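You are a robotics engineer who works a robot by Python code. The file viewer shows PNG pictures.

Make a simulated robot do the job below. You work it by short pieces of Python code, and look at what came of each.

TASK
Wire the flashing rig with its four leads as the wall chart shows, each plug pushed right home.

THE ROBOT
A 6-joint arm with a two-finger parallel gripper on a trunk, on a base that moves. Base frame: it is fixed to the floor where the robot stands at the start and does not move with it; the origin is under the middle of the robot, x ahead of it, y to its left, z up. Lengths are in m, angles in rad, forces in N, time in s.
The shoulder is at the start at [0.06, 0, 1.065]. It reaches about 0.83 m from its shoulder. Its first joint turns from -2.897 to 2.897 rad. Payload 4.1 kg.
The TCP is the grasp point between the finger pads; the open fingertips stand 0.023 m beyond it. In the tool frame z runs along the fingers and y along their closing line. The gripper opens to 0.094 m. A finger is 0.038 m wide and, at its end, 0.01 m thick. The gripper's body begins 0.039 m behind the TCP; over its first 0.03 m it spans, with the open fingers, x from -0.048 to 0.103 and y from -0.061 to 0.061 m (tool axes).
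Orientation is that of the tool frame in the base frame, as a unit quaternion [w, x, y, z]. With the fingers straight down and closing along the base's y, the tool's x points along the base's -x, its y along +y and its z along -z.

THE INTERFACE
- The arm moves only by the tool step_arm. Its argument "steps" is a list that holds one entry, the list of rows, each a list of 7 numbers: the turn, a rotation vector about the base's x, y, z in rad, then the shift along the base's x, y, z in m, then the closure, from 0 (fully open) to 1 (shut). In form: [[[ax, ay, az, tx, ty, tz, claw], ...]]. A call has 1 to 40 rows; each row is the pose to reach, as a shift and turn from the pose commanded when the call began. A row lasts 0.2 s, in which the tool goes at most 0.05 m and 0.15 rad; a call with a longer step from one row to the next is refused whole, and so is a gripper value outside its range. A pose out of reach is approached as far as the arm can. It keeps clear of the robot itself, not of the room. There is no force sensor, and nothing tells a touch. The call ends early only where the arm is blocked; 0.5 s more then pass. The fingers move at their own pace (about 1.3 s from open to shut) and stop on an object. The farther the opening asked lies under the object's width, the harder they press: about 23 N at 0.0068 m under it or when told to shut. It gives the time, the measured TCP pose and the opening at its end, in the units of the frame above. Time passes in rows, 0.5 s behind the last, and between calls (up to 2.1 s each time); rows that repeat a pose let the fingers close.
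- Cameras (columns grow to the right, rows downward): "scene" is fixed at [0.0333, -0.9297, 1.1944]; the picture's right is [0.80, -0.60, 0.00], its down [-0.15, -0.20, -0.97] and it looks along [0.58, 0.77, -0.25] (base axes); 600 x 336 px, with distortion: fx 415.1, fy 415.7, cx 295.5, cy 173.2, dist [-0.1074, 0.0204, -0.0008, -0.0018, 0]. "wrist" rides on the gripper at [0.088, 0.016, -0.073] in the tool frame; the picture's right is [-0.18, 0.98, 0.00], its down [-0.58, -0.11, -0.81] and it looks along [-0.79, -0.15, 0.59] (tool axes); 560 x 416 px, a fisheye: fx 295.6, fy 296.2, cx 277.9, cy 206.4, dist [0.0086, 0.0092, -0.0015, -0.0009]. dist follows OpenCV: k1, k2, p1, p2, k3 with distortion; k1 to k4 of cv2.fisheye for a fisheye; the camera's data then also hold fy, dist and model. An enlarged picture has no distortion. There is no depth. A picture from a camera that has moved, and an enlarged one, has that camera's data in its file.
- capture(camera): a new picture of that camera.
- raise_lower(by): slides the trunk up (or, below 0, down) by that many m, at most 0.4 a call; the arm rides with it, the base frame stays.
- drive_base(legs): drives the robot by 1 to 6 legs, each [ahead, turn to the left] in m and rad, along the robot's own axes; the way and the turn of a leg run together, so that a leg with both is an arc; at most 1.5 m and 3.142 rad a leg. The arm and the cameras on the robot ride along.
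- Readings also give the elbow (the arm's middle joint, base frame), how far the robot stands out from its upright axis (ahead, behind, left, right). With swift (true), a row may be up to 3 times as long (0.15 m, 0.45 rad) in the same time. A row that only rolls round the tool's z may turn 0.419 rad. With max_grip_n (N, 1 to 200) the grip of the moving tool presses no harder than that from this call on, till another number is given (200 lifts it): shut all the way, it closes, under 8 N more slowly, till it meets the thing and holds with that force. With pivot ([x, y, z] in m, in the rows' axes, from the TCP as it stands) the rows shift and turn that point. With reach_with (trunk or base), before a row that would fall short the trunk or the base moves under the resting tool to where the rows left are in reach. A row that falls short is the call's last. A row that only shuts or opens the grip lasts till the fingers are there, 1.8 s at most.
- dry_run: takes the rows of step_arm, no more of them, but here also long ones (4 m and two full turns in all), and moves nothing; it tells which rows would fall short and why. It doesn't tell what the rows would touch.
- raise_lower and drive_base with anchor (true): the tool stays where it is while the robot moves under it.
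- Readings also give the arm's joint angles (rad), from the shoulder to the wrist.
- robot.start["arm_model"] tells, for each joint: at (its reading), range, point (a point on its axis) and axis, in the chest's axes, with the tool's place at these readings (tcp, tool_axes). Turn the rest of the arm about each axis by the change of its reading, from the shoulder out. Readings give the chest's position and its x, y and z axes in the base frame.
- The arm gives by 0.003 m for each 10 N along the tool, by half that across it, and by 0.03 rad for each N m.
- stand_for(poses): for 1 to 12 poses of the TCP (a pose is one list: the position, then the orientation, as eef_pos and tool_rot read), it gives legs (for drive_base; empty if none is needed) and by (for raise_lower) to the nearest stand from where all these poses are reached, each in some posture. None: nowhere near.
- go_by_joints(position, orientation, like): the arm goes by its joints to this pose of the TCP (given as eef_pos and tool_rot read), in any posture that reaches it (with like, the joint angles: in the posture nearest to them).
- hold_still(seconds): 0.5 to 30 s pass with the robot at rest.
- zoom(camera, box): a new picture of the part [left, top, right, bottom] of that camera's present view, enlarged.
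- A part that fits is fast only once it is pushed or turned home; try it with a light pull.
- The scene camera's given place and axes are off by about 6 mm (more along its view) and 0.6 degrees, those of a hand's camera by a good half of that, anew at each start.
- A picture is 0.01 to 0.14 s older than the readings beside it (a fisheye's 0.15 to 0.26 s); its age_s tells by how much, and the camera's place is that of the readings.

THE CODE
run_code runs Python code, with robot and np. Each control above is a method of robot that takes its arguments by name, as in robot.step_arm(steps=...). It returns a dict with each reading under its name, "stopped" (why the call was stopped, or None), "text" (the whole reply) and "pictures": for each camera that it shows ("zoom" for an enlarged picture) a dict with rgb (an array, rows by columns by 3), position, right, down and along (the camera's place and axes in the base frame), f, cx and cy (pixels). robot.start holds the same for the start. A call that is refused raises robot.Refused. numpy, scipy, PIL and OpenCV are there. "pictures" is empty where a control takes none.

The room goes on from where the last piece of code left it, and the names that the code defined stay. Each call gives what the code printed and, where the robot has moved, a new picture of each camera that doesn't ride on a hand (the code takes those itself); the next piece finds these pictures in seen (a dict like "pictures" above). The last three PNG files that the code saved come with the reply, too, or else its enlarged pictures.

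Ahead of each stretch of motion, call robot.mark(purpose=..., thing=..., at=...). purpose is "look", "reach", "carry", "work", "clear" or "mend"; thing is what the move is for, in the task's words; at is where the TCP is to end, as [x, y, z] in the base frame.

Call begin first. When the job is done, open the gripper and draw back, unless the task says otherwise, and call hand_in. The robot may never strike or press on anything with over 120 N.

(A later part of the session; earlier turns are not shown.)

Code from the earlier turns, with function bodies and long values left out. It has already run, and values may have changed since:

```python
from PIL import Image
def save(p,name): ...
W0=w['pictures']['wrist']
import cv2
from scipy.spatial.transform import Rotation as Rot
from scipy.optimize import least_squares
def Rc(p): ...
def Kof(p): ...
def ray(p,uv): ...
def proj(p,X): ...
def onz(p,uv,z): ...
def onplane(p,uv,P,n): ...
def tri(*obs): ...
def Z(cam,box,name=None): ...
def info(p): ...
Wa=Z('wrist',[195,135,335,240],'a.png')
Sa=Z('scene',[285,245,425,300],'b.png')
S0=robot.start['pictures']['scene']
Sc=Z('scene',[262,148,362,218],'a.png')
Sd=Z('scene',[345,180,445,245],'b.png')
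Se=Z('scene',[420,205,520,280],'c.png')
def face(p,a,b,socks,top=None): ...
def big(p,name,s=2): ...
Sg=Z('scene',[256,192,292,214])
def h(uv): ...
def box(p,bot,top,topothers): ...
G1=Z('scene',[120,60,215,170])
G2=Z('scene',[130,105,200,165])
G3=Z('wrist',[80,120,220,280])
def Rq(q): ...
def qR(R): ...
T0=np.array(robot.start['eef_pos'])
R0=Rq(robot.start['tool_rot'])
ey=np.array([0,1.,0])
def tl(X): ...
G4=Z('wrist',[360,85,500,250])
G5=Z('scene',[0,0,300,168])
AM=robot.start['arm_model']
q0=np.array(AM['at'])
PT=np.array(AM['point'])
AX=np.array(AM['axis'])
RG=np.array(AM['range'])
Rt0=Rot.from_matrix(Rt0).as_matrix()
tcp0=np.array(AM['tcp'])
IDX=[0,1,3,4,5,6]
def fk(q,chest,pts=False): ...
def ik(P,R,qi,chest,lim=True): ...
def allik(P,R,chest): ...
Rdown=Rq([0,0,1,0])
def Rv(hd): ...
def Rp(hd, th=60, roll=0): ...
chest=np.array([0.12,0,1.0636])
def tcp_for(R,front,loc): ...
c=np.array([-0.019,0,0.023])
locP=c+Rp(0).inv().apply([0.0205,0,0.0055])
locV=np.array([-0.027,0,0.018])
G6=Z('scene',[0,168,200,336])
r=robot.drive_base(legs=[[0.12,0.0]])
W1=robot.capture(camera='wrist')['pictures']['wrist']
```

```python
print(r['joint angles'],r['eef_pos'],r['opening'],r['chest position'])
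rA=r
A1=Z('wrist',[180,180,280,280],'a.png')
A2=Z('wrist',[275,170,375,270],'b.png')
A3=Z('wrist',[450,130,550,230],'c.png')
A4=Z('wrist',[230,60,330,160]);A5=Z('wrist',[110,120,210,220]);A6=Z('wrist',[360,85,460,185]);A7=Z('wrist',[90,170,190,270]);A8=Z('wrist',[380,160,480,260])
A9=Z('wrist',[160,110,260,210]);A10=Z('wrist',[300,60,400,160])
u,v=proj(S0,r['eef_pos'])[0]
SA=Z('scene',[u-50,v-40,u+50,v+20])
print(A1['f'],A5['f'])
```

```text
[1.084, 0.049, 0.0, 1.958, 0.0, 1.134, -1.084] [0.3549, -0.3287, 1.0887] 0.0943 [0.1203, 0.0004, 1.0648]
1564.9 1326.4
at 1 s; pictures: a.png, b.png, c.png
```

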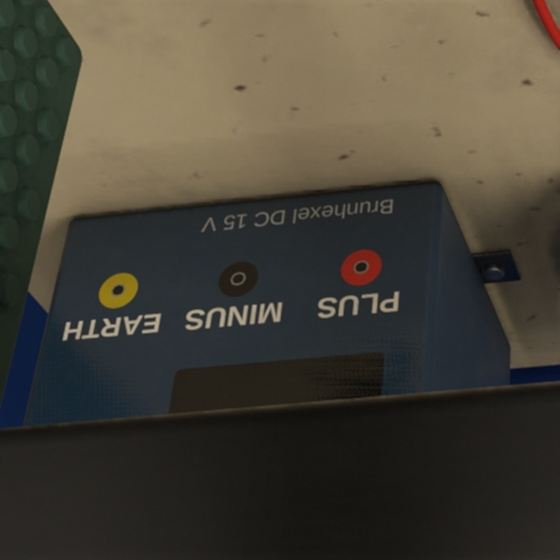

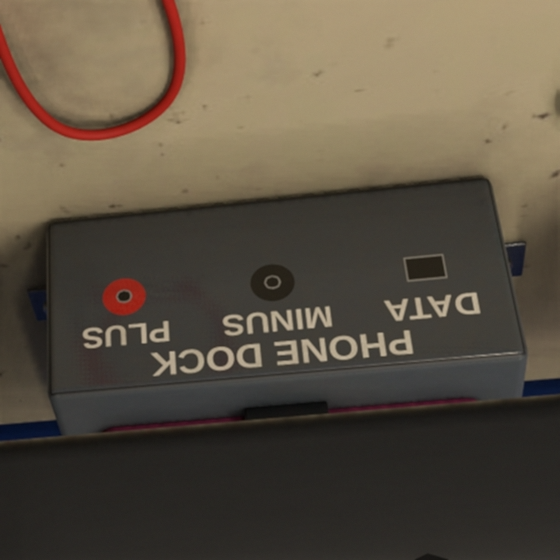

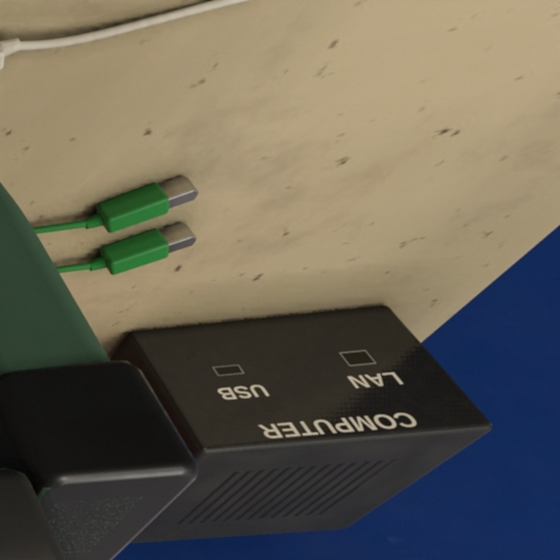

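```python
def mont(ps,name,cols=2):
    ims=[np.asarray(p['rgb'] if isinstance(p,dict) else p).astype(np.uint8) for p in ps]
    H=max(i.shape[0] for i in ims);W=max(i.shape[1] for i in ims)
    rows=(len(ims)+cols-1)//cols;M=np.zeros((rows*H,cols*W,3),np.uint8)
    for k,i in enumerate(ims): M[(k//cols)*H:(k//cols)*H+i.shape[0],(k%cols)*W:(k%cols)*W+i.shape[1]]=i
    Image.fromarray(M).save(name)
def gam(p,g=0.6): return (255*(np.asarray(p['rgb'] if isinstance(p,dict) else p)/255.)**g).astype(np.uint8)
mont([gam(x) for x in (A5,A6,A7,A8)],'a.png');big(SA,'b.png')
```

```text
at 1 s; pictures: a.png, b.png
```

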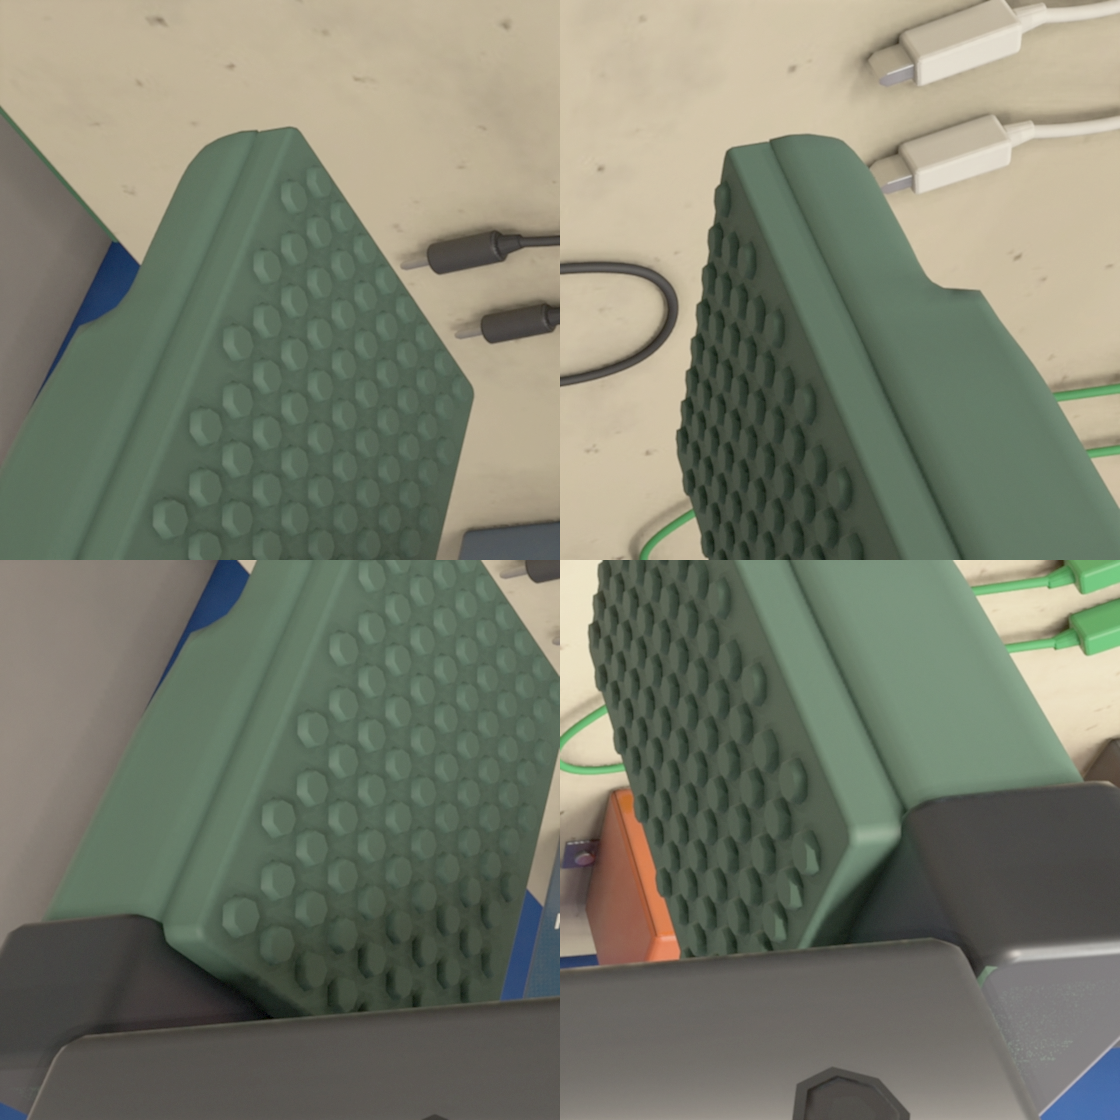

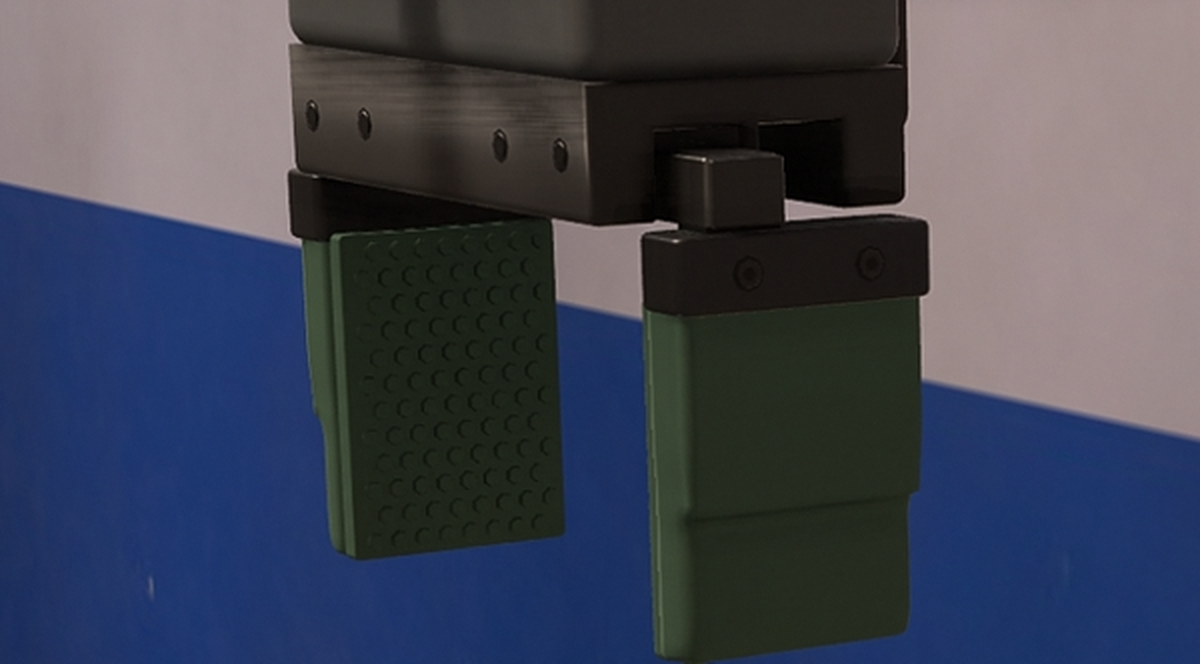

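```python
# nominal mount from the first picture
Cn=np.array([0.088,0.016,-0.073]); 
Rm=Rot.from_matrix(R0.inv().as_matrix()@Rc(W0)); Rm1=Rot.from_matrix(Rq(rA['tool_rot']).inv().as_matrix()@Rc(W1))
print(Rm.as_matrix().T,'\n',Rm1.as_matrix().T)
a=-Cn/np.linalg.norm(Cn); print(a)
def intr(p): return {k:p[k] for k in ('f','cx','cy','fy','dist','model') if k in p}
def withpose(p,C,R):
    M=R.as_matrix(); d=intr(p); d.update(position=np.array(C),right=M[:,0],down=M[:,1],along=M[:,2]); 
    if 'rgb' in p: d['rgb']=p['rgb']
    return d
Rmn=Rot.from_quat([Rm.as_quat(),Rm1.as_quat()]).mean()
obsF=[(A5,(298,127),(1,-1,0)),(A5,(476,390),(-1,-1,0)),(A7,(199,378),(1,-1,1)),(A6,(165,149),(1,1,0)),(A8,(293,273),(1,1,1))]
def resF(x):
    C=Cn+x[:3];R=Rot.from_rotvec(x[3:6])*Rmn;res=[]
    for p,uv,(sx,sy,t) in obsF:
        X=[sx*(0.019+x[6]),sy*(0.04715+x[7]),x[8] if t else 0.023+x[9]]
        res+=list((proj(withpose(p,C,R),X)[0]-uv)/2)
    return np.r_[res,x[:3]/0.003,x[3:6]/0.005,x[6]/0.0005,x[7]/0.0004,x[9]/0.0005]
s=least_squares(resF,np.r_[np.zeros(8),-0.03,0]);print(s.x,s.fun)
xF=s.x
```

```text
[[-0.1842  0.9829  0.0015]
 [-0.5831 -0.108  -0.8052]
 [-0.7912 -0.1492  0.593 ]] 
 [[-0.1824  0.9832 -0.0006]
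 [-0.5819 -0.1085 -0.806 ]
 [-0.7925 -0.1467  0.5919]]
[-0.7622 -0.1386  0.6323]
[-0.0047  0.0004  0.0025  0.0017  0.004   0.0047 -0.0005  0.0004 -0.0285 -0.0001] [-0.7314 -0.4264 -0.7051  0.9242  1.137  -0.8858 -0.8205 -0.7215  0.4582  1.0671 -1.5777  0.135   0.8472  0.3493  0.8023  0.9493 -1.0354  0.9067
 -0.1412]
at 1 s; pictures: none, as the robot has not moved
```

```python
ST={}  # stations: measured tool poses
ST['0']=(np.array([0.2342,-0.3284,1.0880]),R0)
ST['A']=(np.array([0.3550,-0.3285,1.0884]),Rq([0,-0.0004,1,0]))
Rs0=Rot.from_matrix(Rc(S0));Cs0=np.array(S0['position'])
OBS=[]  # (station or 'S', picture, uv, point name)
def ob(st,p,uv,n): OBS.append((st,intr(p),np.array(uv,float),n))
for n,uv in {'LAN':(115,130),'USB':(174,152.5),'PC':(282,192),'TEST':(340,213),'PHONE':(401,236)}.items(): ob('S',Sc,uv,n)
for n,uv in {'DATA':(137.5,146),'dM':(220.5,177.5),'dP':(310.5,211)}.items(): ob('S',Sd,uv,n)
for n,uv in {'pP':(158,138),'pM':(248.5,171.5),'pE':(348,208.5)}.items(): ob('S',Se,uv,n)
for n,uv in {'pP':(361.5,267),'pM':(238,278.5),'pE':(118,290)}.items(): ob('A',A1,uv,n)
for n,uv in {'DATA':(425,267.5),'dM':(272.5,282),'dP':(124,296.5)}.items(): ob('A',A2,uv,n)
for n,uv in {'USB':(228.5,370),'LAN':(357,358)}.items(): ob('A',A3,uv,n)
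for n,a_,b_ in [('r1tip',(397,127),(39,145)),('r2tip',(305,146),(97,177)),('b1tip',(42,344),(552,251))]: ob('0',Wa,a_,n);ob('S',Sa,b_,n)
ob('A',A5,(403,265),'b1tip')
# finger corners seen by the scene camera (tool coordinates)
TOB=[('A',intr(SA),h((357,560)),[0.0185,0.0475,0.023]),('A',intr(SA),h((566,535)),[-0.0185,0.0475,0.023]),('0',intr(G2),h((331,503)),[0.0185,0.0475,0.023])]
SOCK=['LAN','USB','PC','TEST','PHONE','DATA','dM','dP','pP','pM','pE']
CAL={}
def BA(verbose=True):
    names=sorted({o[3] for o in OBS if sum(1 for q in OBS if q[3]==o[3])>1 or o[3] in SOCK}); sts=list(ST)
    def unpack(x):
        Cw=Cn+x[:3];Rw=Rot.from_rotvec(x[3:6])*Rmn;Cs=Cs0+x[10:13];Rs=Rot.from_rotvec(x[13:16])*Rs0
        T={s:(ST[s][0]+x[19+6*i:22+6*i],Rot.from_rotvec(x[22+6*i:25+6*i])*ST[s][1]) for i,s in enumerate(sts)}
        k=19+6*len(sts);P=dict(zip(names,x[k:].reshape(-1,3)))
        cams={s:(T[s][0]+T[s][1].apply(Cw),T[s][1]*Rw) for s in sts};cams['S']=(Cs,Rs)
        return Cw,Rw,T,P,cams
    def f(x):
        Cw,Rw,T,P,cams=unpack(x);res=list(resF(x[:10]))
        cm={s:(c[0],c[1].as_matrix()) for s,c in cams.items()}
        for st,p,uv,n in OBS:
            if n in P:
                c=(P[n]-cm[st][0])@cm[st][1];res+=[(c[0]/c[2]*p['f']+p['cx']-uv[0])/1.0,(c[1]/c[2]*p['f']+p['cy']-uv[1])/1.0]
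        for st,p,uv,X in TOB: res+=list((proj(withpose(p,*cams['S']),T[st][0]+T[st][1].apply(X))[0]-uv)/1.5)
        res+=list(x[10:13]/0.006)+list(x[13:16]/0.01)
        for i in range(len(sts)): res+=list(x[19+6*i:22+6*i]/0.0005)+list(x[22+6*i:25+6*i]/0.0015)
        for n in names:
            if n in SOCK: res+=[(P[n][2]-x[16])/0.0002,(P[n][0]-x[17])/0.001]
            if n.startswith('t_'): res+=[(P[n][2]-x[18])/0.0001]
        res+=[(x[18]-0.805)/0.01]
        return np.array(res)
    def init(n):
        if n in CAL.get('P',{}): return CAL['P'][n]
        os_=[(withpose(p,*((Cs0,Rs0) if st=='S' else (ST[st][0]+ST[st][1].apply(Cn+xF[:3]),ST[st][1]*Rmn))),uv) for st,p,uv,m in OBS if m==n]
        return tri(*os_)[0] if len(os_)>1 else onplane(*os_[0],[0.766,0,0],np.array([1.,0,0]))
    x0=np.r_[xF,np.zeros(6),0.8425,0.766,0.805,np.zeros(6*len(sts)),np.concatenate([init(n) for n in names])]
    s=least_squares(f,x0,loss='soft_l1',f_scale=1.5,x_scale=0.001,max_nfev=40);x=s.x
    Cw,Rw,T,P,cams=unpack(x);CAL.update(Cw=Cw,Rw=Rw,T=T,P=P,cams=cams,zs=x[16],xs=x[17],zt=x[18],x=x)
    if verbose:
        print('rms',np.sqrt(np.mean(s.fun**2)),'max',np.abs(s.fun).max(),'wrist',x[:10],'scene',x[10:16],'zs,xs,zt',x[16:19])
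        for i,s_ in enumerate(sts): print(s_,x[19+6*i:25+6*i])
        for n in names:
            if not n.startswith('t_'): print(n,P[n])
def cs(p): return withpose(p,*CAL['cams']['S'])
def cw(p,P,R): return withpose(p,P+R.apply(CAL['Cw']),R*CAL['Rw'])
def ct(p): return withpose(p,CAL['Cw'],CAL['Rw'])
BA()
```

```text
rms 0.5184758407432498 max 2.8440456232778217 wrist [-0.0045  0.0005  0.0028  0.0045  0.0014  0.003  -0.0004  0.0003 -0.0285 -0.0002] scene [-0.0062 -0.0043  0.0027 -0.0042  0.0045 -0.0062] zs,xs,zt [0.8407 0.7585 0.805 ]
0 [ 0.0003 -0.0001  0.0002 -0.0006 -0.0017  0.0001]
A [-0.0003  0.0001 -0.0002 -0.0017  0.0011  0.0013]
DATA [ 0.7585 -0.2559  0.8407]
LAN [0.7588 0.15   0.8407]
PC [ 0.7586 -0.033   0.8407]
PHONE [ 0.7587 -0.1417  0.8407]
TEST [ 0.7588 -0.0876  0.8407]
USB [0.7587 0.0809 0.8407]
b1tip [ 0.5839 -0.5492  0.8068]
dM [ 0.7585 -0.3103  0.8407]
dP [ 0.7585 -0.3647  0.8407]
pE [ 0.7582 -0.5774  0.8406]
pM [ 0.7582 -0.5279  0.8407]
pP [ 0.7583 -0.4784  0.8406]
r1tip [ 0.4692 -0.3477  0.8074]
r2tip [ 0.4725 -0.3869  0.8072]
at 1 s; pictures: none, as the robot has not moved
```

```python
from scipy import ndimage as ndi
def specks(p,sig=2.0,thr=0.07):
    im=np.asarray(p['rgb']).astype(np.float32);g=im.mean(2)
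    bg=ndi.median_filter(g[::2,::2],size=15);bg=cv2.resize(bg,(g.shape[1],g.shape[0]))
    d=ndi.gaussian_filter(1-g/np.maximum(bg,1),sig)
    sm=cv2.GaussianBlur(im,(0,0),1.5)
    rg=sm[...,0]/np.maximum(sm[...,1],1);gb=sm[...,1]/np.maximum(sm[...,2],1)
    tab=(rg>1.03)&(rg<1.4)&(gb>1.12)&(gb<1.7)&(g>35)
    tab=ndi.minimum_filter(tab.astype(np.uint8),size=21)>0
    mx=(d==ndi.maximum_filter(d,size=15))&(d>thr)&tab
    out=[]
    for v,u in zip(*np.nonzero(mx)):
        if min(u,v)<12 or u>g.shape[1]-13 or v>g.shape[0]-13: continue
        w=d[v-11:v+12,u-11:u+12];m=w>0.5*d[v,u];lab,_=ndi.label(m);m=lab==lab[11,11]
        if m[0].any() or m[-1].any() or m[:,0].any() or m[:,-1].any(): continue
        ww=(w-0.5*d[v,u])*m;yy,xx=np.mgrid[-11:12,-11:12]
        out.append((u+(ww*xx).sum()/ww.sum(),v+(ww*yy).sum()/ww.sum(),d[v,u]))
    return np.array(out).reshape(-1,3)
SP=[]  # (station, intr, uv)
def addsp(st,p,**k):
    s=specks(p,**k)
    for u,v,dd in s: SP.append((st,intr(p),(u,v)))
    return len(s)
tiles=[]
for X in [(0.5,-0.5),(0.66,-0.5),(0.5,-0.33),(0.68,-0.33),(0.5,-0.15),(0.66,-0.15),(0.53,0.05),(0.68,0.08),(0.6,0.18)]:
    u,v=proj(S0,[X[0],X[1],0.805])[0];t=Z('scene',[u-35,max(0,min(v-20,296)),u+35,min(v+20,336)]);tiles.append(t);addsp('S',t,sig=1.5)
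for p in (A1,A2,A3,A4,A5,A6,A9,A10): addsp('A',p,sig=1.5)
addsp('0',Wa,sig=1.3)
def matchsp(tol,zt_=None,maxn=70):
    global OBS
    zt_=zt_ or CAL['zt'];OBS[:]=[o for o in OBS if not o[3].startswith('t_')]
    for n in [n for n in CAL['P'] if n.startswith('t_')]: del CAL['P'][n]
    cams=dict(CAL['cams'])
    for s in ST:
        if s not in cams: cams[s]=(ST[s][0]+ST[s][1].apply(CAL['Cw']),ST[s][1]*CAL['Rw'])
    XY=np.array([onz(withpose(p,*cams[st]),uv,zt_)[:2] for st,p,uv in SP]);used=np.zeros(len(SP),bool);groups=[]
    for i in range(len(SP)):
        if used[i] or not(0.43<XY[i,0]<0.757): continue
        js=[j for j in np.nonzero(np.linalg.norm(XY-XY[i],axis=1)<tol)[0] if not used[j]];seen_={}
        for j in sorted(js,key=lambda j:np.linalg.norm(XY[j]-XY[i])): seen_.setdefault(SP[j][0],j)
        used[js]=True
        if len(seen_)>1: groups.append(list(seen_.values()))
    groups.sort(key=lambda g:-len(g)-0.5*any(SP[j][0]==list(ST)[-1] for j in g))
    for k,g in enumerate(groups[:maxn]):
        for j in g: ob(SP[j][0],SP[j][1],SP[j][2],'t_%d'%k)
    return len(groups),XY
for z in (0.799,0.8,0.801,0.802,0.803): print(z,matchsp(0.002,z)[0],len(SP))
```

```text
0.799 24 278
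0.8 25 278
0.801 64 278
0.802 64 278
0.803 34 278
at 1 s; pictures: 051_zoom.png, 052_zoom.png, 053_zoom.png
```

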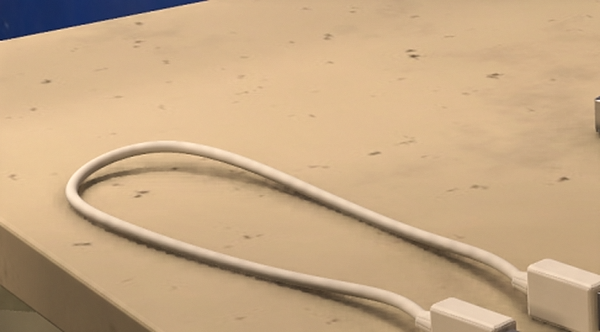

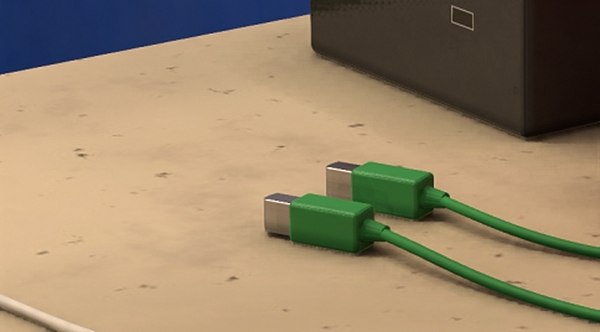

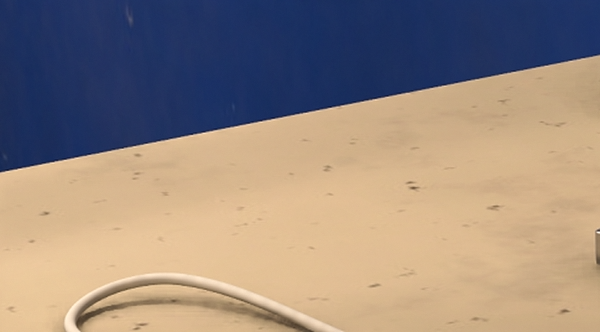

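```python
import time
CAL['zt']=0.8015
print(matchsp(0.002,0.8015,45)[0]);t=time.time();BA();print(time.time()-t)
zt=CAL['zt']
def box2(p,near_top,other_end_top,side_top,H):
    T=[onz(p,h(u),zt+H) for u in (near_top,other_end_top,side_top)]
    return (T[1]+T[2])/2,np.linalg.norm(T[1]-T[0]),np.linalg.norm(T[2]-T[0]),np.degrees(np.arctan2(*(T[1]-T[0])[1::-1]))
box(cs(Sg),(767,378),(767,246),[(550,208),(830,217)])
print(box2(cs(Sg),(767,246),(550,208),(830,217),0.014),box2(cs(Sg),(560,358),(337,318),(625,325),0.014))
```

```text
64
rms 0.3471238298747799 max 3.0203240149562305 wrist [-0.0039  0.0006  0.0022  0.0046  0.0006  0.0031 -0.0003  0.0006 -0.0289 -0.0003] scene [-0.0059 -0.0054  0.0018 -0.0034  0.0027 -0.0048] zs,xs,zt [0.8415 0.7588 0.802 ]
0 [ 0.0006 -0.0004  0.0002 -0.0008 -0.0015  0.0002]
A [-0.0005  0.0004 -0.0002 -0.0014  0.0007  0.0011]
DATA [ 0.7588 -0.2555  0.8415]
LAN [0.7592 0.1512 0.8415]
PC [ 0.7589 -0.0321  0.8415]
PHONE [ 0.759  -0.141   0.8415]
TEST [ 0.7591 -0.0868  0.8415]
USB [0.759  0.0819 0.8415]
b1tip [ 0.5841 -0.5494  0.8073]
dM [ 0.7588 -0.3099  0.8415]
dP [ 0.7588 -0.3644  0.8415]
pE [ 0.7584 -0.5774  0.8414]
pM [ 0.7584 -0.5279  0.8415]
pP [ 0.7586 -0.4783  0.8414]
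r1tip [ 0.4694 -0.3481  0.8079]
r2tip [ 0.4727 -0.3873  0.8077]
14.38788390159607
H 0.014118356238631113
[ 0.676  -0.0051  0.8162] [array([0.6653, 0.0183, 0.8162]), array([ 0.6864, -0.0014,  0.8162])] [np.float64(0.025728524626614353), np.float64(0.011107776112637685)]
(array([0.6761, 0.0087, 0.816 ]), np.float64(0.025736537055705902), np.float64(0.011111235318704135), np.float64(114.51384175541692)) (array([ 0.64  , -0.0069,  0.816 ]), np.float64(0.02586700401445878), np.float64(0.011618190550775166), np.float64(114.8341433020327))
at 1 s; pictures: none, as the robot has not moved
```

```python
from scipy.spatial.transform import Slerp
from scipy.interpolate import CubicSpline, PchipInterpolator
CMD={'P':np.array([0.3548,-0.3283,1.0883]),'R':Rq([0,-0.0004,1,0]),'c':0.0}
LOG=[];LAST={'r':rA}
def cl(w): return float(np.clip(1-w/0.0943,0,1))
def mkrows(poses): return [[*map(float,(R*CMD['R'].inv()).as_rotvec()),*map(float,np.array(P)-CMD['P']),float(c)] for P,R,c in poses]
def run(poses,quiet=False,**k):
    r=robot.step_arm(steps=[mkrows(poses)],**k);P,R,c=poses[-1];CMD.update(P=np.array(P,float),R=R,c=c);LAST['r']=r
    dP=np.array(r['eef_pos'])-CMD['P'];dR=(Rq(r['tool_rot'])*R.inv()).as_rotvec()
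    LOG.append((CMD['P'].copy(),R,r['eef_pos'],r['tool_rot'],r['joint angles'],r['chest position']))
    if not quiet or r['stopped']:
        pf,rf=fk(r['joint angles'],np.array([0.1203,0.0002,1.0642+(-0.495-r['trunk travel left (down, up)'][0])]))
        print('t',r['time_s'],'stopped',r['stopped'],'rows',len(poses),'cmd',CMD['P'],'meas-cmd mm',np.round(dP*1e3,1),'rot mrad',np.round(dR*1e3,1),'fk-cmd',np.round((pf-CMD['P'])*1e3,1),np.round((rf*R.inv()).as_rotvec()*1e3,1),'open',r['opening'],'q',r['joint angles'],r['trunk travel left (down, up)'])
        if r['stopped']: print(r['text'])
    return r
def path(wps,v=0.035,w=0.12,start=None,blend=0.35,nmin=1):
    """smooth path through waypoints (P,R,c); corners rounded, eased at both ends"""
    W=[start or (CMD['P'],CMD['R'],CMD['c'])]+list(wps)
    L=[max(np.linalg.norm(np.array(b[0])-a[0])/v,(b[1]*a[1].inv()).magnitude()/w,1e-3) for a,b in zip(W,W[1:])]
    S=np.r_[0,np.cumsum(L)];sl=Slerp(S,Rot.concatenate([x[1] for x in W]));Pw=np.array([x[0] for x in W],float);cw_=[x[2] for x in W]
    def at(s): s=min(max(s,0),S[-1]);return np.array([np.interp(s,S,Pw[:,k]) for k in range(3)]),sl(s),np.interp(s,S,cw_)
    def pt(s):
        for i in range(1,len(W)-1):
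            b=blend*min(L[i-1],L[i])
            if abs(s-S[i])<b:
                t=(s-S[i]+b)/(2*b);A_,B_,C_=at(S[i]-b),at(S[i]),at(S[i]+b)
                ra=(A_[1]*B_[1].inv()).as_rotvec();rc=(C_[1]*B_[1].inv()).as_rotvec()
                return (1-t)**2*A_[0]+2*t*(1-t)*B_[0]+t*t*C_[0],Rot.from_rotvec((1-t)**2*ra+t*t*rc)*B_[1],at(s)[2]
        return at(s)
    n=max(nmin,int(np.ceil(S[-1]+min(2.0,S[-1]))));e=min(0.5,2.0/n)
    def prof(t):
        if t<e: return t*t/(2*e*(1-e))
        if t>1-e: return 1-(1-t)**2/(2*e*(1-e))
        return (t-e/2)/(1-e)
    return [pt(S[-1]*prof((i+1)/n)) for i in range(n-1)]+[(np.array(W[-1][0],float),W[-1][1],W[-1][2])]
def dry(poses):
    d=robot.dry_run(steps=[mkrows(poses)]);print(d['text']);return d
def hv(hd): a=np.radians(hd);return np.array([np.cos(a),np.sin(a),0]),np.array([-np.sin(a),np.cos(a),0])
ez=np.array([0,0,1.])
def station(n):
    r=LAST['r'];ST[n]=((np.array(r['eef_pos'])+CMD['P'])/2,Rot.concatenate([Rq(r['tool_rot']),CMD['R']]).mean());return ST[n]
def wz(X,half=45,name=None,pose=None):
    P,R=pose or (CMD['P'],CMD['R']);u,v=proj(cw(W0,P,R),X)[0];u=np.clip(u,half,560-half);v=np.clip(v,half,416-half)
    return Z('wrist',[round(u-half),round(v-half),round(u+half),round(v+half)],name)
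def sz(X,half=25,name=None):
    u,v=proj(cs(S0),X)[0];hh=half*0.55;v=np.clip(v,hh,336-hh);return Z('scene',[round(u-half),round(v-hh),round(u+half),round(v+hh)],name)
g2=np.array([0.6761,0.0087,zt]);hg=114.6;fw,lf=hv(hg)
Ph=g2-0.014*fw-0.004*lf+ez*(0.014+0.065+0.023)
ps=path([(Ph+ez*0.05+np.array([-0.03,-0.03,0]),Rv(hg-8),cl(0.026)),(Ph,Rv(hg),cl(0.026))],v=0.04,w=0.14)
dry(ps)
robot.mark(purpose='reach',thing='green lead',at=Ph.tolist())
run(ps);station('B')
WB=robot.capture(camera='wrist')['pictures']['wrist'];big(WB,'a.png')
B1=wz(g2+0.007*ez,50,'b.png')
```

```text
every row is in reach
t 5.7 stopped None rows 17 cmd [ 0.6856 -0.0024  0.904 ] meas-cmd mm [-2.9 -1.7 -0. ] rot mrad [-0.6  2.8  2.6] fk-cmd [-1.1 -1.6 -0.4] [1.4 3.3 0.5] open 0.0261 q [0.009, 0.705, 0.0, 1.597, 0.002, 0.843, -2.011] [-0.495, 0.095]
at 6 s; pictures: scene, a.png, b.png
```

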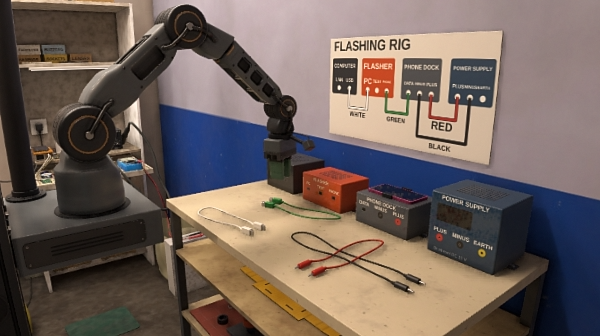

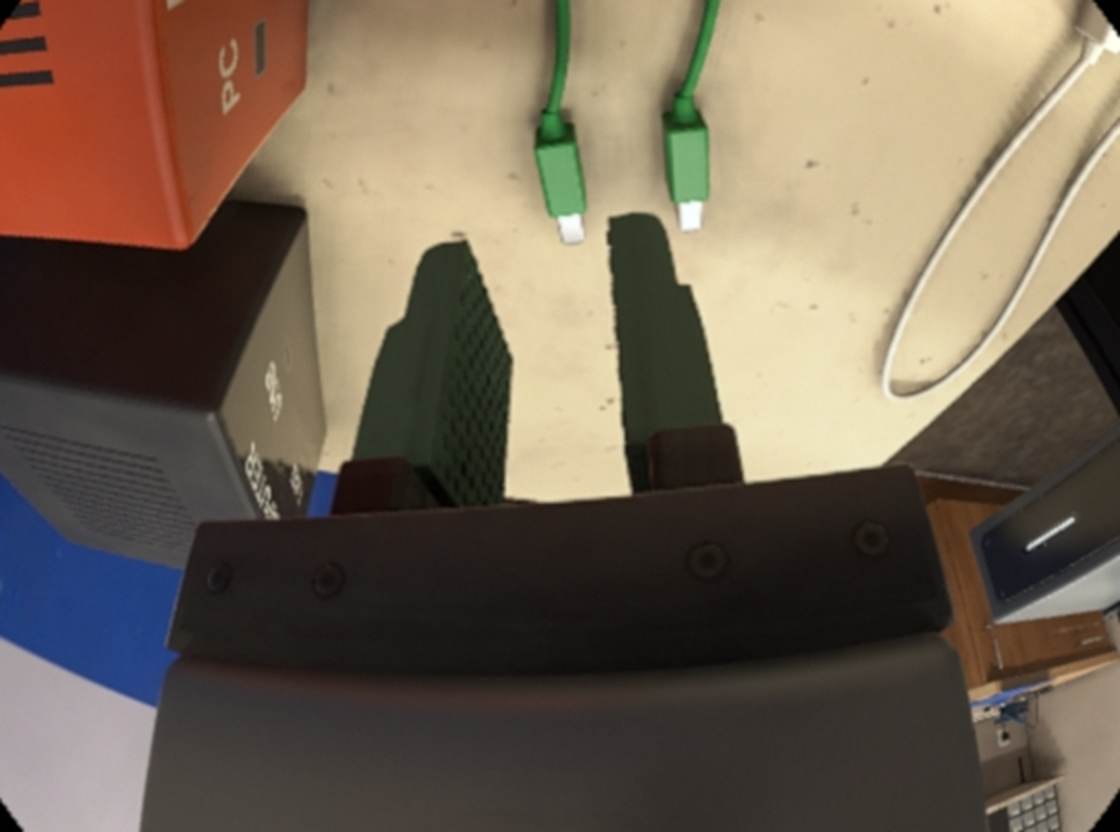

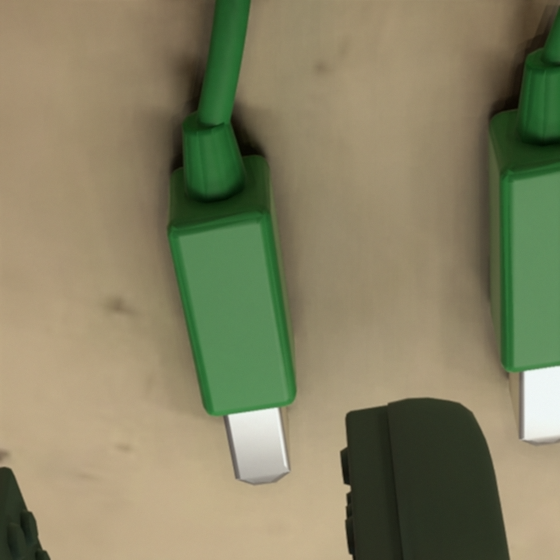

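```python
B2=Z('wrist',[85,0,175,90]);B3=Z('wrist',[195,100,345,250]);B4=Z('wrist',[350,0,470,120]);B5=Z('wrist',[150,0,270,120]);B6=Z('wrist',[340,110,460,230])
SB=sz(CMD['P']+ez*0.01,30);big(SB,'b.png')
mont([B2,gam(B3,0.5),B4,B5],'a.png')
for p in (B1,B3,B4,B5,B6): print(addsp('B',p,sig=2.5,thr=0.06))
```

```text
2
7
7
4
11
at 6 s; pictures: b.png, a.png
```

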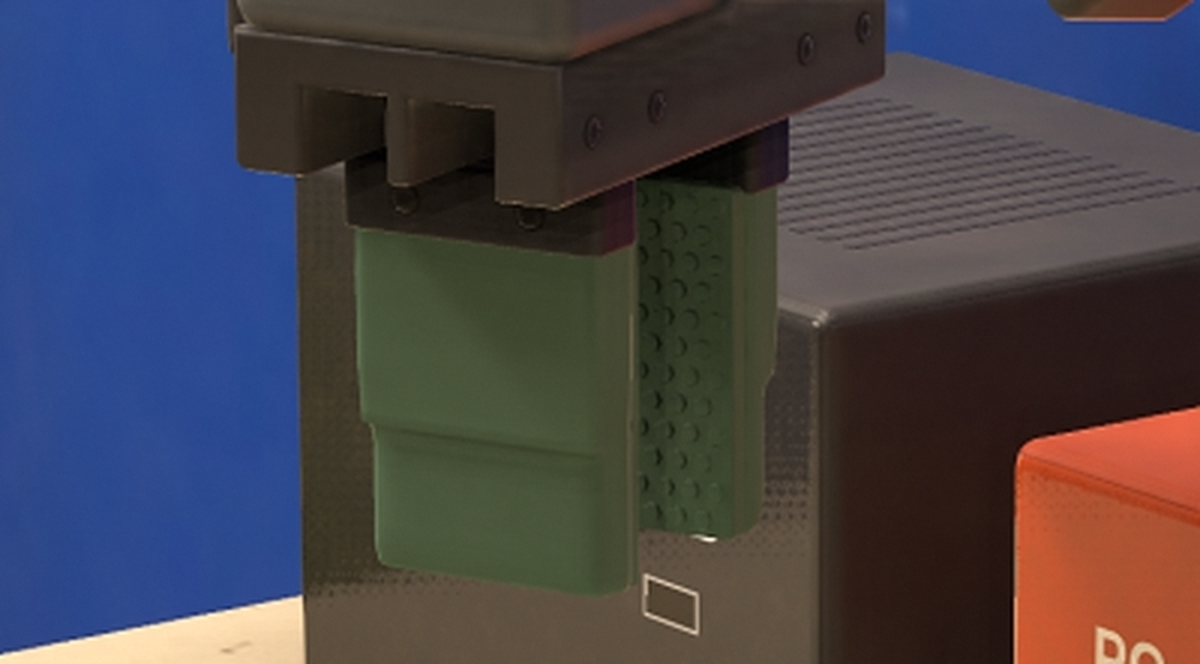

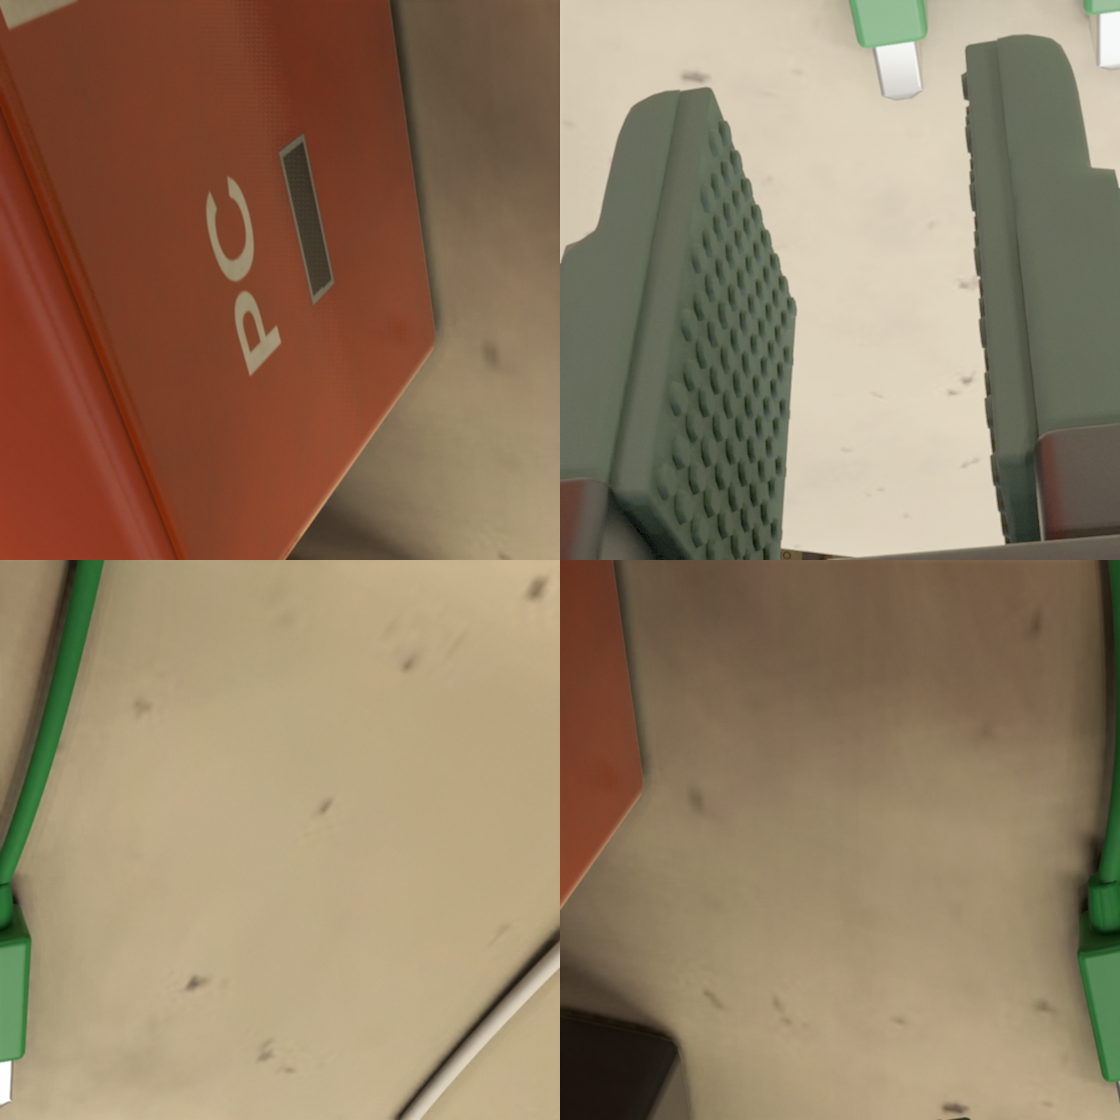

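```python
obsF=[(intr(A5),(298,127),(1,-1,0),0.0943),(intr(A5),(476,390),(-1,-1,0),0.0943),(intr(A7),(199,378),(1,-1,1),0.0943),(intr(A6),(165,149),(1,1,0),0.0943),(intr(A8),(293,273),(1,1,1),0.0943),
 (intr(B3),(151,87),(1,-1,0),0.0261),(intr(B3),(238,305),(-1,-1,0),0.0261),(intr(B3),(90,492),(1,-1,1),0.0261),(intr(B3),(405,44),(1,1,0),0.0261),(intr(B3),(437,460),(1,1,1),0.0261)]
def pin(c,p): return np.array([c[0]/c[2]*p['f']+p['cx'],c[1]/c[2]*p['f']+p['cy']])
def resF(x):
    C=Cn+x[:3];M=(Rot.from_rotvec(x[3:6])*Rmn).as_matrix();res=[]
    for p,uv,(sx,sy,t),w in obsF:
        X=np.array([sx*(0.019+x[6]),sy*(w/2+x[7]),x[8] if t else 0.023+x[9]])
        res+=list((pin((X-C)@M,p)-uv)/1.5)
    return np.r_[res,x[:3]/0.003,x[3:6]/0.005,x[6]/0.0005,x[7]/0.0005,x[9]/0.0003]
TOB+=[('B',intr(SB),h((722,540)),[0.0185,-0.0137,0.0228]),('B',intr(SB),h((636,584)),[0.0185,0.0137,0.0228])]
ob('B',B2,(306.5,219),'PC')
def BA(verbose=True):
    from collections import Counter
    cnt=Counter(o[3] for o in OBS);names=sorted(n for n in cnt if cnt[n]>1 or n in SOCK);sts=list(ST);ns=len(sts)
    O=[o for o in OBS if o[3] in names];ci=np.array([(sts+['S']).index(o[0]) for o in O]);pi=np.array([names.index(o[3]) for o in O])
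    F=np.array([o[1]['f'] for o in O]);CC=np.array([[o[1]['cx'],o[1]['cy']] for o in O]);UV=np.array([o[2] for o in O])
    sg=np.array([2.0 if (o[3].startswith('t_') and o[0] not in '0AS') else 1.0 for o in O])
    isS=np.array([n in SOCK for n in names]);isT=np.array([n.startswith('t_') for n in names])
    P0_=np.array([ST[s][0] for s in sts]);R0_=Rot.concatenate([ST[s][1] for s in sts]);k=19+6*ns
    def unpack(x):
        Cw=Cn+x[:3];Rw=Rot.from_rotvec(x[3:6])*Rmn;Cs=Cs0+x[10:13];Rs=Rot.from_rotvec(x[13:16])*Rs0
        d=x[19:k].reshape(-1,6);TP=P0_+d[:,:3];TR=Rot.from_rotvec(d[:,3:])*R0_
        return Cw,Rw,TP,TR,np.vstack([TP+TR.apply(Cw),Cs]),np.concatenate([(TR*Rw).as_matrix(),Rs.as_matrix()[None]]),x[k:].reshape(-1,3)
    def f(x):
        Cw,Rw,TP,TR,C,M,P=unpack(x);c=np.einsum('ni,nij->nj',P[pi]-C[ci],M[ci]);TM=TR.as_matrix()
        r1=((c[:,:2]/c[:,2:]*F[:,None]+CC-UV)/sg[:,None]).ravel()
        r2=np.concatenate([(pin((TP[sts.index(st)]+TM[sts.index(st)]@X-C[-1])@M[-1],p)-uv)/1.5 for st,p,uv,X in TOB])
        return np.r_[resF(x[:10]),r1,r2,x[10:13]/0.006,x[13:16]/0.01,(x[19:k].reshape(-1,6)/np.array([.0009]*3+[.0025]*3)).ravel(),(P[isS,2]-x[16])/0.0002,(P[isS,0]-x[17])/0.001,(P[isT,2]-x[18])/0.00005]
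    def init(n):
        if n in CAL.get('P',{}): return CAL['P'][n]
        os_=[(cs(p) if st=='S' else cw(p,*ST[st]),uv) for st,p,uv,m in OBS if m==n]
        return onz(*os_[0],CAL['zt']) if n.startswith('t_') else tri(*os_)[0]
    xo=CAL['x'];no=len(CAL['T'])
    x0=np.r_[xo[:19+6*no],np.zeros(6*(ns-no)),np.concatenate([init(n) for n in names])]
    s=least_squares(f,x0,loss='soft_l1',f_scale=1.5,x_scale=0.001,max_nfev=30);x=s.x
    Cw,Rw,TP,TR,C,M,P=unpack(x)
    CAL.update(Cw=Cw,Rw=Rw,T={s_:(TP[i],TR[i]) for i,s_ in enumerate(sts)},P=dict(zip(names,P)),cams={s_:(C[i],Rot.from_matrix(M[i])) for i,s_ in enumerate(sts+['S'])},zs=x[16],xs=x[17],zt=x[18],x=x)
    if verbose:
        print('rms',np.sqrt(np.mean(s.fun**2)),'max',np.abs(s.fun).max(),'wrist',x[:10],'scene',x[10:16],'zs,xs,zt',x[16:19],Counter(o[0] for o in O))
        for i,s_ in enumerate(sts): print(s_,TP[i],x[19+6*i:25+6*i])
        print({n:np.round(CAL['P'][n],4).tolist() for n in names if n in SOCK})
print(matchsp(0.003,None,70)[0]);BA();print(matchsp(0.0012,None,70)[0]);BA()
zt=CAL['zt']
def topface(p,corners,H):
    q=np.array([onz(p,uv,zt+H) for uv in corners]) # rearL, rearR, frontR, frontL
    d=(q[2]+q[3]-q[0]-q[1])/2
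    return q.mean(0),np.degrees(np.arctan2(d[1],d[0])),np.linalg.norm(d),np.linalg.norm(q[1]+q[2]-q[0]-q[3])/2
print(topface(cw(B1,*CAL['T']['B']),[(167,224),(272,211),(298,404),(204,417)],0.0137))
print(box2(cs(Sg),(767,246),(550,208),(830,217),0.0137));box(cs(Sg),(767,378),(767,246),[(550,208),(830,217)])
print(CAL['T']['B'][0]-CMD['P'],(CAL['T']['B'][1]*CMD['R'].inv()).as_rotvec())
```

```text
64
rms 0.5629203542532184 max 8.233236991450468 wrist [-0.0044  0.0008  0.0029  0.0052  0.0014  0.0061 -0.0005  0.0006 -0.028   0.0002] scene [-0.0076 -0.0064  0.003  -0.0048  0.0028 -0.0075] zs,xs,zt [0.8408 0.7607 0.8014] Counter({'S': 71, 'A': 71, '0': 29, 'B': 2})
0 [ 0.2353 -0.3291  1.0882] [ 0.0011 -0.0007  0.0002 -0.0015 -0.0029  0.0008]
A [ 0.3548 -0.3285  1.0883] [-0.0002  0.     -0.0001 -0.0024 -0.0014  0.0018]
B [ 0.6836 -0.0024  0.9039] [-0.0005  0.0008 -0.0001 -0.0006 -0.0028  0.0009]
{'DATA': [0.7606, -0.2572, 0.8408], 'LAN': [0.761, 0.1491, 0.8408], 'PC': [0.7626, -0.0322, 0.8408], 'PHONE': [0.7609, -0.1428, 0.8408], 'TEST': [0.761, -0.0887, 0.8408], 'USB': [0.7609, 0.08, 0.8408], 'dM': [0.7606, -0.3117, 0.8408], 'dP': [0.7606, -0.3663, 0.8408], 'pE': [0.7601, -0.5797, 0.8408], 'pM': [0.7601, -0.5301, 0.8408], 'pP': [0.7603, -0.4804, 0.8408]}
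64
rms 0.38885618941428707 max 2.9413923483865196 wrist [-0.0042  0.0008  0.0025  0.0044  0.0009  0.006  -0.0005  0.0006 -0.0285 -0.0001] scene [-0.0082 -0.0085  0.003  -0.0045  0.0026 -0.0072] zs,xs,zt [0.8399 0.7625 0.8002] Counter({'S': 71, 'A': 71, '0': 29, 'B': 1})
0 [ 0.235  -0.3289  1.088 ] [ 0.0008 -0.0005  0.     -0.0017 -0.0023  0.0012]
A [ 0.355  -0.3282  1.0881] [ 0.      0.0003 -0.0003 -0.0027 -0.0007  0.002 ]
B [ 0.6835 -0.0028  0.9042] [-0.0007  0.0004  0.0002 -0.      0.0003  0.0002]
{'DATA': [0.7625, -0.2565, 0.8399], 'LAN': [0.7629, 0.1515, 0.8399], 'PC': [0.7629, -0.0322, 0.8399], 'PHONE': [0.7627, -0.1417, 0.8399], 'TEST': [0.7628, -0.0874, 0.8399], 'USB': [0.7628, 0.0822, 0.8399], 'dM': [0.7625, -0.3112, 0.8399], 'dP': [0.7625, -0.366, 0.8399], 'pE': [0.7619, -0.5802, 0.8399], 'pM': [0.7619, -0.5304, 0.8399], 'pP': [0.7621, -0.4805, 0.8398]}
(array([0.6786, 0.0088, 0.8139]), np.float64(112.86169887422915), np.float64(0.02693831071844939), np.float64(0.012788865191678163))
(array([0.68  , 0.0096, 0.8139]), np.float64(0.02585502072552446), np.float64(0.01117376900567204), np.float64(114.52870181317216))
H 0.01419631407121369
[ 0.6793 -0.0052  0.8144] [array([0.6686, 0.0183, 0.8144]), array([ 0.6898, -0.0015,  0.8144])] [np.float64(0.02582155569145191), np.float64(0.01115930641581531)]
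[-0.0021 -0.0005  0.0002] [-0.0003  0.0017  0.0016]
at 6 s; pictures: none, as the robot has not moved
```

```python
def ortho(ps,x0,x1,y0,y1,z,res=0.00035):
    xs=np.arange(x1,x0,-res);ys=np.arange(y1,y0,-res);X,Y=np.meshgrid(xs,ys,indexing='ij');P=np.c_[X.ravel(),Y.ravel(),np.full(X.size,z)]
    out=np.zeros(X.shape+(3,),np.uint8)
    for p in ps:
        uv=proj(p,P).astype(np.float32).reshape(X.shape+(2,));im=np.asarray(p['rgb']).astype(np.uint8)
        m=(uv[...,0]>=0)&(uv[...,1]>=0)&(uv[...,0]<im.shape[1]-1)&(uv[...,1]<im.shape[0]-1)&(((P-p['position'])@p['along']).reshape(X.shape)>0)
        out[m]=cv2.remap(im,uv[...,0],uv[...,1],cv2.INTER_LINEAR)[m]
    return out
bb=(0.56,0.76,-0.07,0.13,zt)
oS=ortho([cs(t) for t in tiles],*bb);oA=ortho([cw(A3,*CAL['T']['A'])],*bb);oB=ortho([cw(p,*CAL['T']['B']) for p in (B3,B4,B5,B6,B1)],*bb)
mont([oS,oA,oB,(oA//2+oB//2)],'a.png')
for st in 'SAB': print(st,sorted(np.round([onz(withpose(p,*CAL['cams'][s]),uv,zt)[:2] for s,p,uv in SP if s==st and -0.07<onz(withpose(p,*CAL['cams'][s]),uv,zt)[1]<0.13 and onz(withpose(p,*CAL['cams'][s]),uv,zt)[0]>0.56],4).tolist()))
```

```text
S [[0.5688, -0.005], [0.5689, -0.005], [0.5692, -0.0044], [0.5943, -0.0517], [0.5963, -0.0166], [0.5963, -0.0166], [0.5967, -0.016], [0.6224, 0.1293], [0.6225, 0.1294], [0.6227, 0.1298], [0.6346, 0.0916], [0.6346, 0.0917], [0.6349, 0.0921], [0.6362, -0.0566], [0.6806, -0.0521], [0.6808, -0.0516], [0.6873, 0.0938], [0.7246, 0.0983], [0.7561, -0.0042]]
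A [[0.5609, -0.0029], [0.5691, -0.0047], [0.5732, 0.0476], [0.5942, -0.0521], [0.5964, -0.0164], [0.6226, 0.1296], [0.6347, 0.092], [0.6361, -0.0571], [0.6505, -0.048], [0.6869, 0.0933], [0.7071, 0.0471], [0.7244, 0.0981]]
B [[0.5608, 0.0922], [0.561, -0.0023], [0.5612, -0.0024], [0.5693, -0.0041], [0.5695, -0.0042], [0.5942, -0.0515], [0.597, -0.0158], [0.6237, 0.1292], [0.6362, -0.0567], [0.6364, 0.0923], [0.65, 0.0747], [0.6748, -0.0172], [0.6878, 0.0411], [0.6878, 0.0411], [0.6889, 0.0703], [0.6931, 0.0188], [0.7205, 0.0287], [0.7428, 0.0343], [0.7445, 0.031]]
at 6 s; pictures: a.png
```

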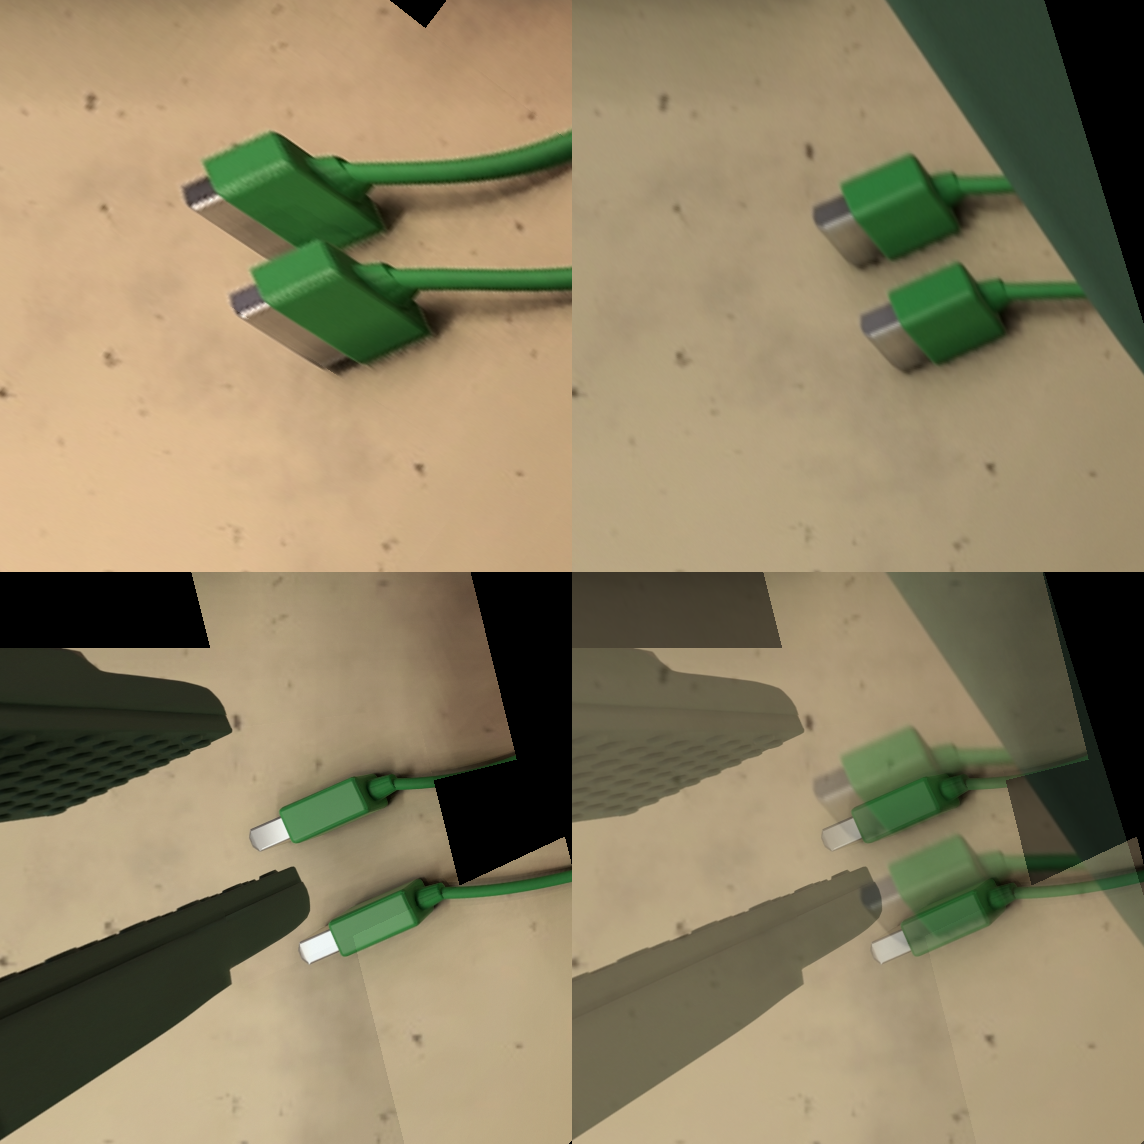

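```python
print(matchsp(0.002,None,70)[0]);BA();zt=CAL['zt']
print(topface(cw(B1,*CAL['T']['B']),[(167,224),(272,211),(298,404),(204,417)],0.0137))
print(box2(cs(Sg),(767,246),(550,208),(830,217),0.0137))
print(CAL['T']['B'][0]-CMD['P'],(CAL['T']['B'][1]*CMD['R'].inv()).as_rotvec())
def boxpts(C,R,L,W,H):
    return np.array([C+R.apply([sx*L/2,sy*W/2,sz_*H/2]) for sx in(-1,1) for sy in(-1,1) for sz_ in(-1,1)])
ED=[(0,1),(0,2),(0,4),(1,3),(1,5),(2,3),(2,6),(3,7),(4,5),(4,6),(5,7),(6,7)]
def draw(p,boxes,pts=(),s=1,g=1.0):
    im=np.ascontiguousarray(cv2.resize(gam(p,g),None,fx=s,fy=s,interpolation=cv2.INTER_CUBIC))
    def px(X): return ((proj(p,X)+0.5)*s-0.5)*16
    for B in boxes:
        uv=px(B).astype(int)
        for a,b in ED: cv2.line(im,tuple(map(int,uv[a])),tuple(map(int,uv[b])),(255,0,255),1,cv2.LINE_AA,4)
    for X in pts:
        uv=px(X)[0].astype(int);cv2.circle(im,tuple(map(int,uv)),40,(0,255,255),1,cv2.LINE_AA,4)
    return im
c2=topface(cw(B1,*CAL['T']['B']),[(167,224),(272,211),(298,404),(204,417)],0.0137)[0];c2[2]=zt+0.00725
Rg=Rot.from_euler('z',113.7,degrees=True)
bx=[boxpts(c2,Rg,0.027,0.0125,0.0145),boxpts(c2+Rg.apply([0.019,0,0]),Rg,0.011,0.008,0.0117)]
mont([draw(cw(B1,*CAL['T']['B']),bx,s=1),draw(cs(Sg),bx,s=2)[:560,300:1000]],'a.png')
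```

```text
69
rms 0.39347701418212 max 3.1695670052292066 wrist [-0.0041  0.0008  0.0025  0.0045  0.0001  0.0054 -0.0004  0.0006 -0.0285 -0.0001] scene [-0.0086 -0.0087  0.003  -0.0045  0.0025 -0.0074] zs,xs,zt [0.8397 0.7629 0.8   ] Counter({'A': 75, 'S': 72, '0': 29, 'B': 14})
0 [ 0.2349 -0.3289  1.088 ] [ 0.0007 -0.0005 -0.     -0.0014 -0.0018  0.0006]
A [ 0.355  -0.3281  1.088 ] [ 0.      0.0004 -0.0004 -0.0025 -0.0002  0.0013]
B [ 0.6835 -0.003   0.9043] [-0.0006  0.0002  0.0003  0.0019 -0.      0.0025]
{'DATA': [0.7629, -0.2563, 0.8397], 'LAN': [0.7634, 0.152, 0.8398], 'PC': [0.7631, -0.032, 0.8397], 'PHONE': [0.7631, -0.1415, 0.8397], 'TEST': [0.7633, -0.0871, 0.8398], 'USB': [0.7633, 0.0826, 0.8397], 'dM': [0.7629, -0.3111, 0.8397], 'dP': [0.7629, -0.3659, 0.8397], 'pE': [0.7623, -0.5803, 0.8397], 'pM': [0.7623, -0.5304, 0.8397], 'pP': [0.7625, -0.4805, 0.8397]}
(array([0.6786, 0.009 , 0.8137]), np.float64(113.01460437152465), np.float64(0.027041784102851275), np.float64(0.012820298936233869))
(array([0.6805, 0.01  , 0.8137]), np.float64(0.025874637608295576), np.float64(0.01118722581542173), np.float64(114.52741328672082))
[-0.002  -0.0007  0.0003] [0.0016 0.0013 0.0038]
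at 6 s; pictures: a.png
```

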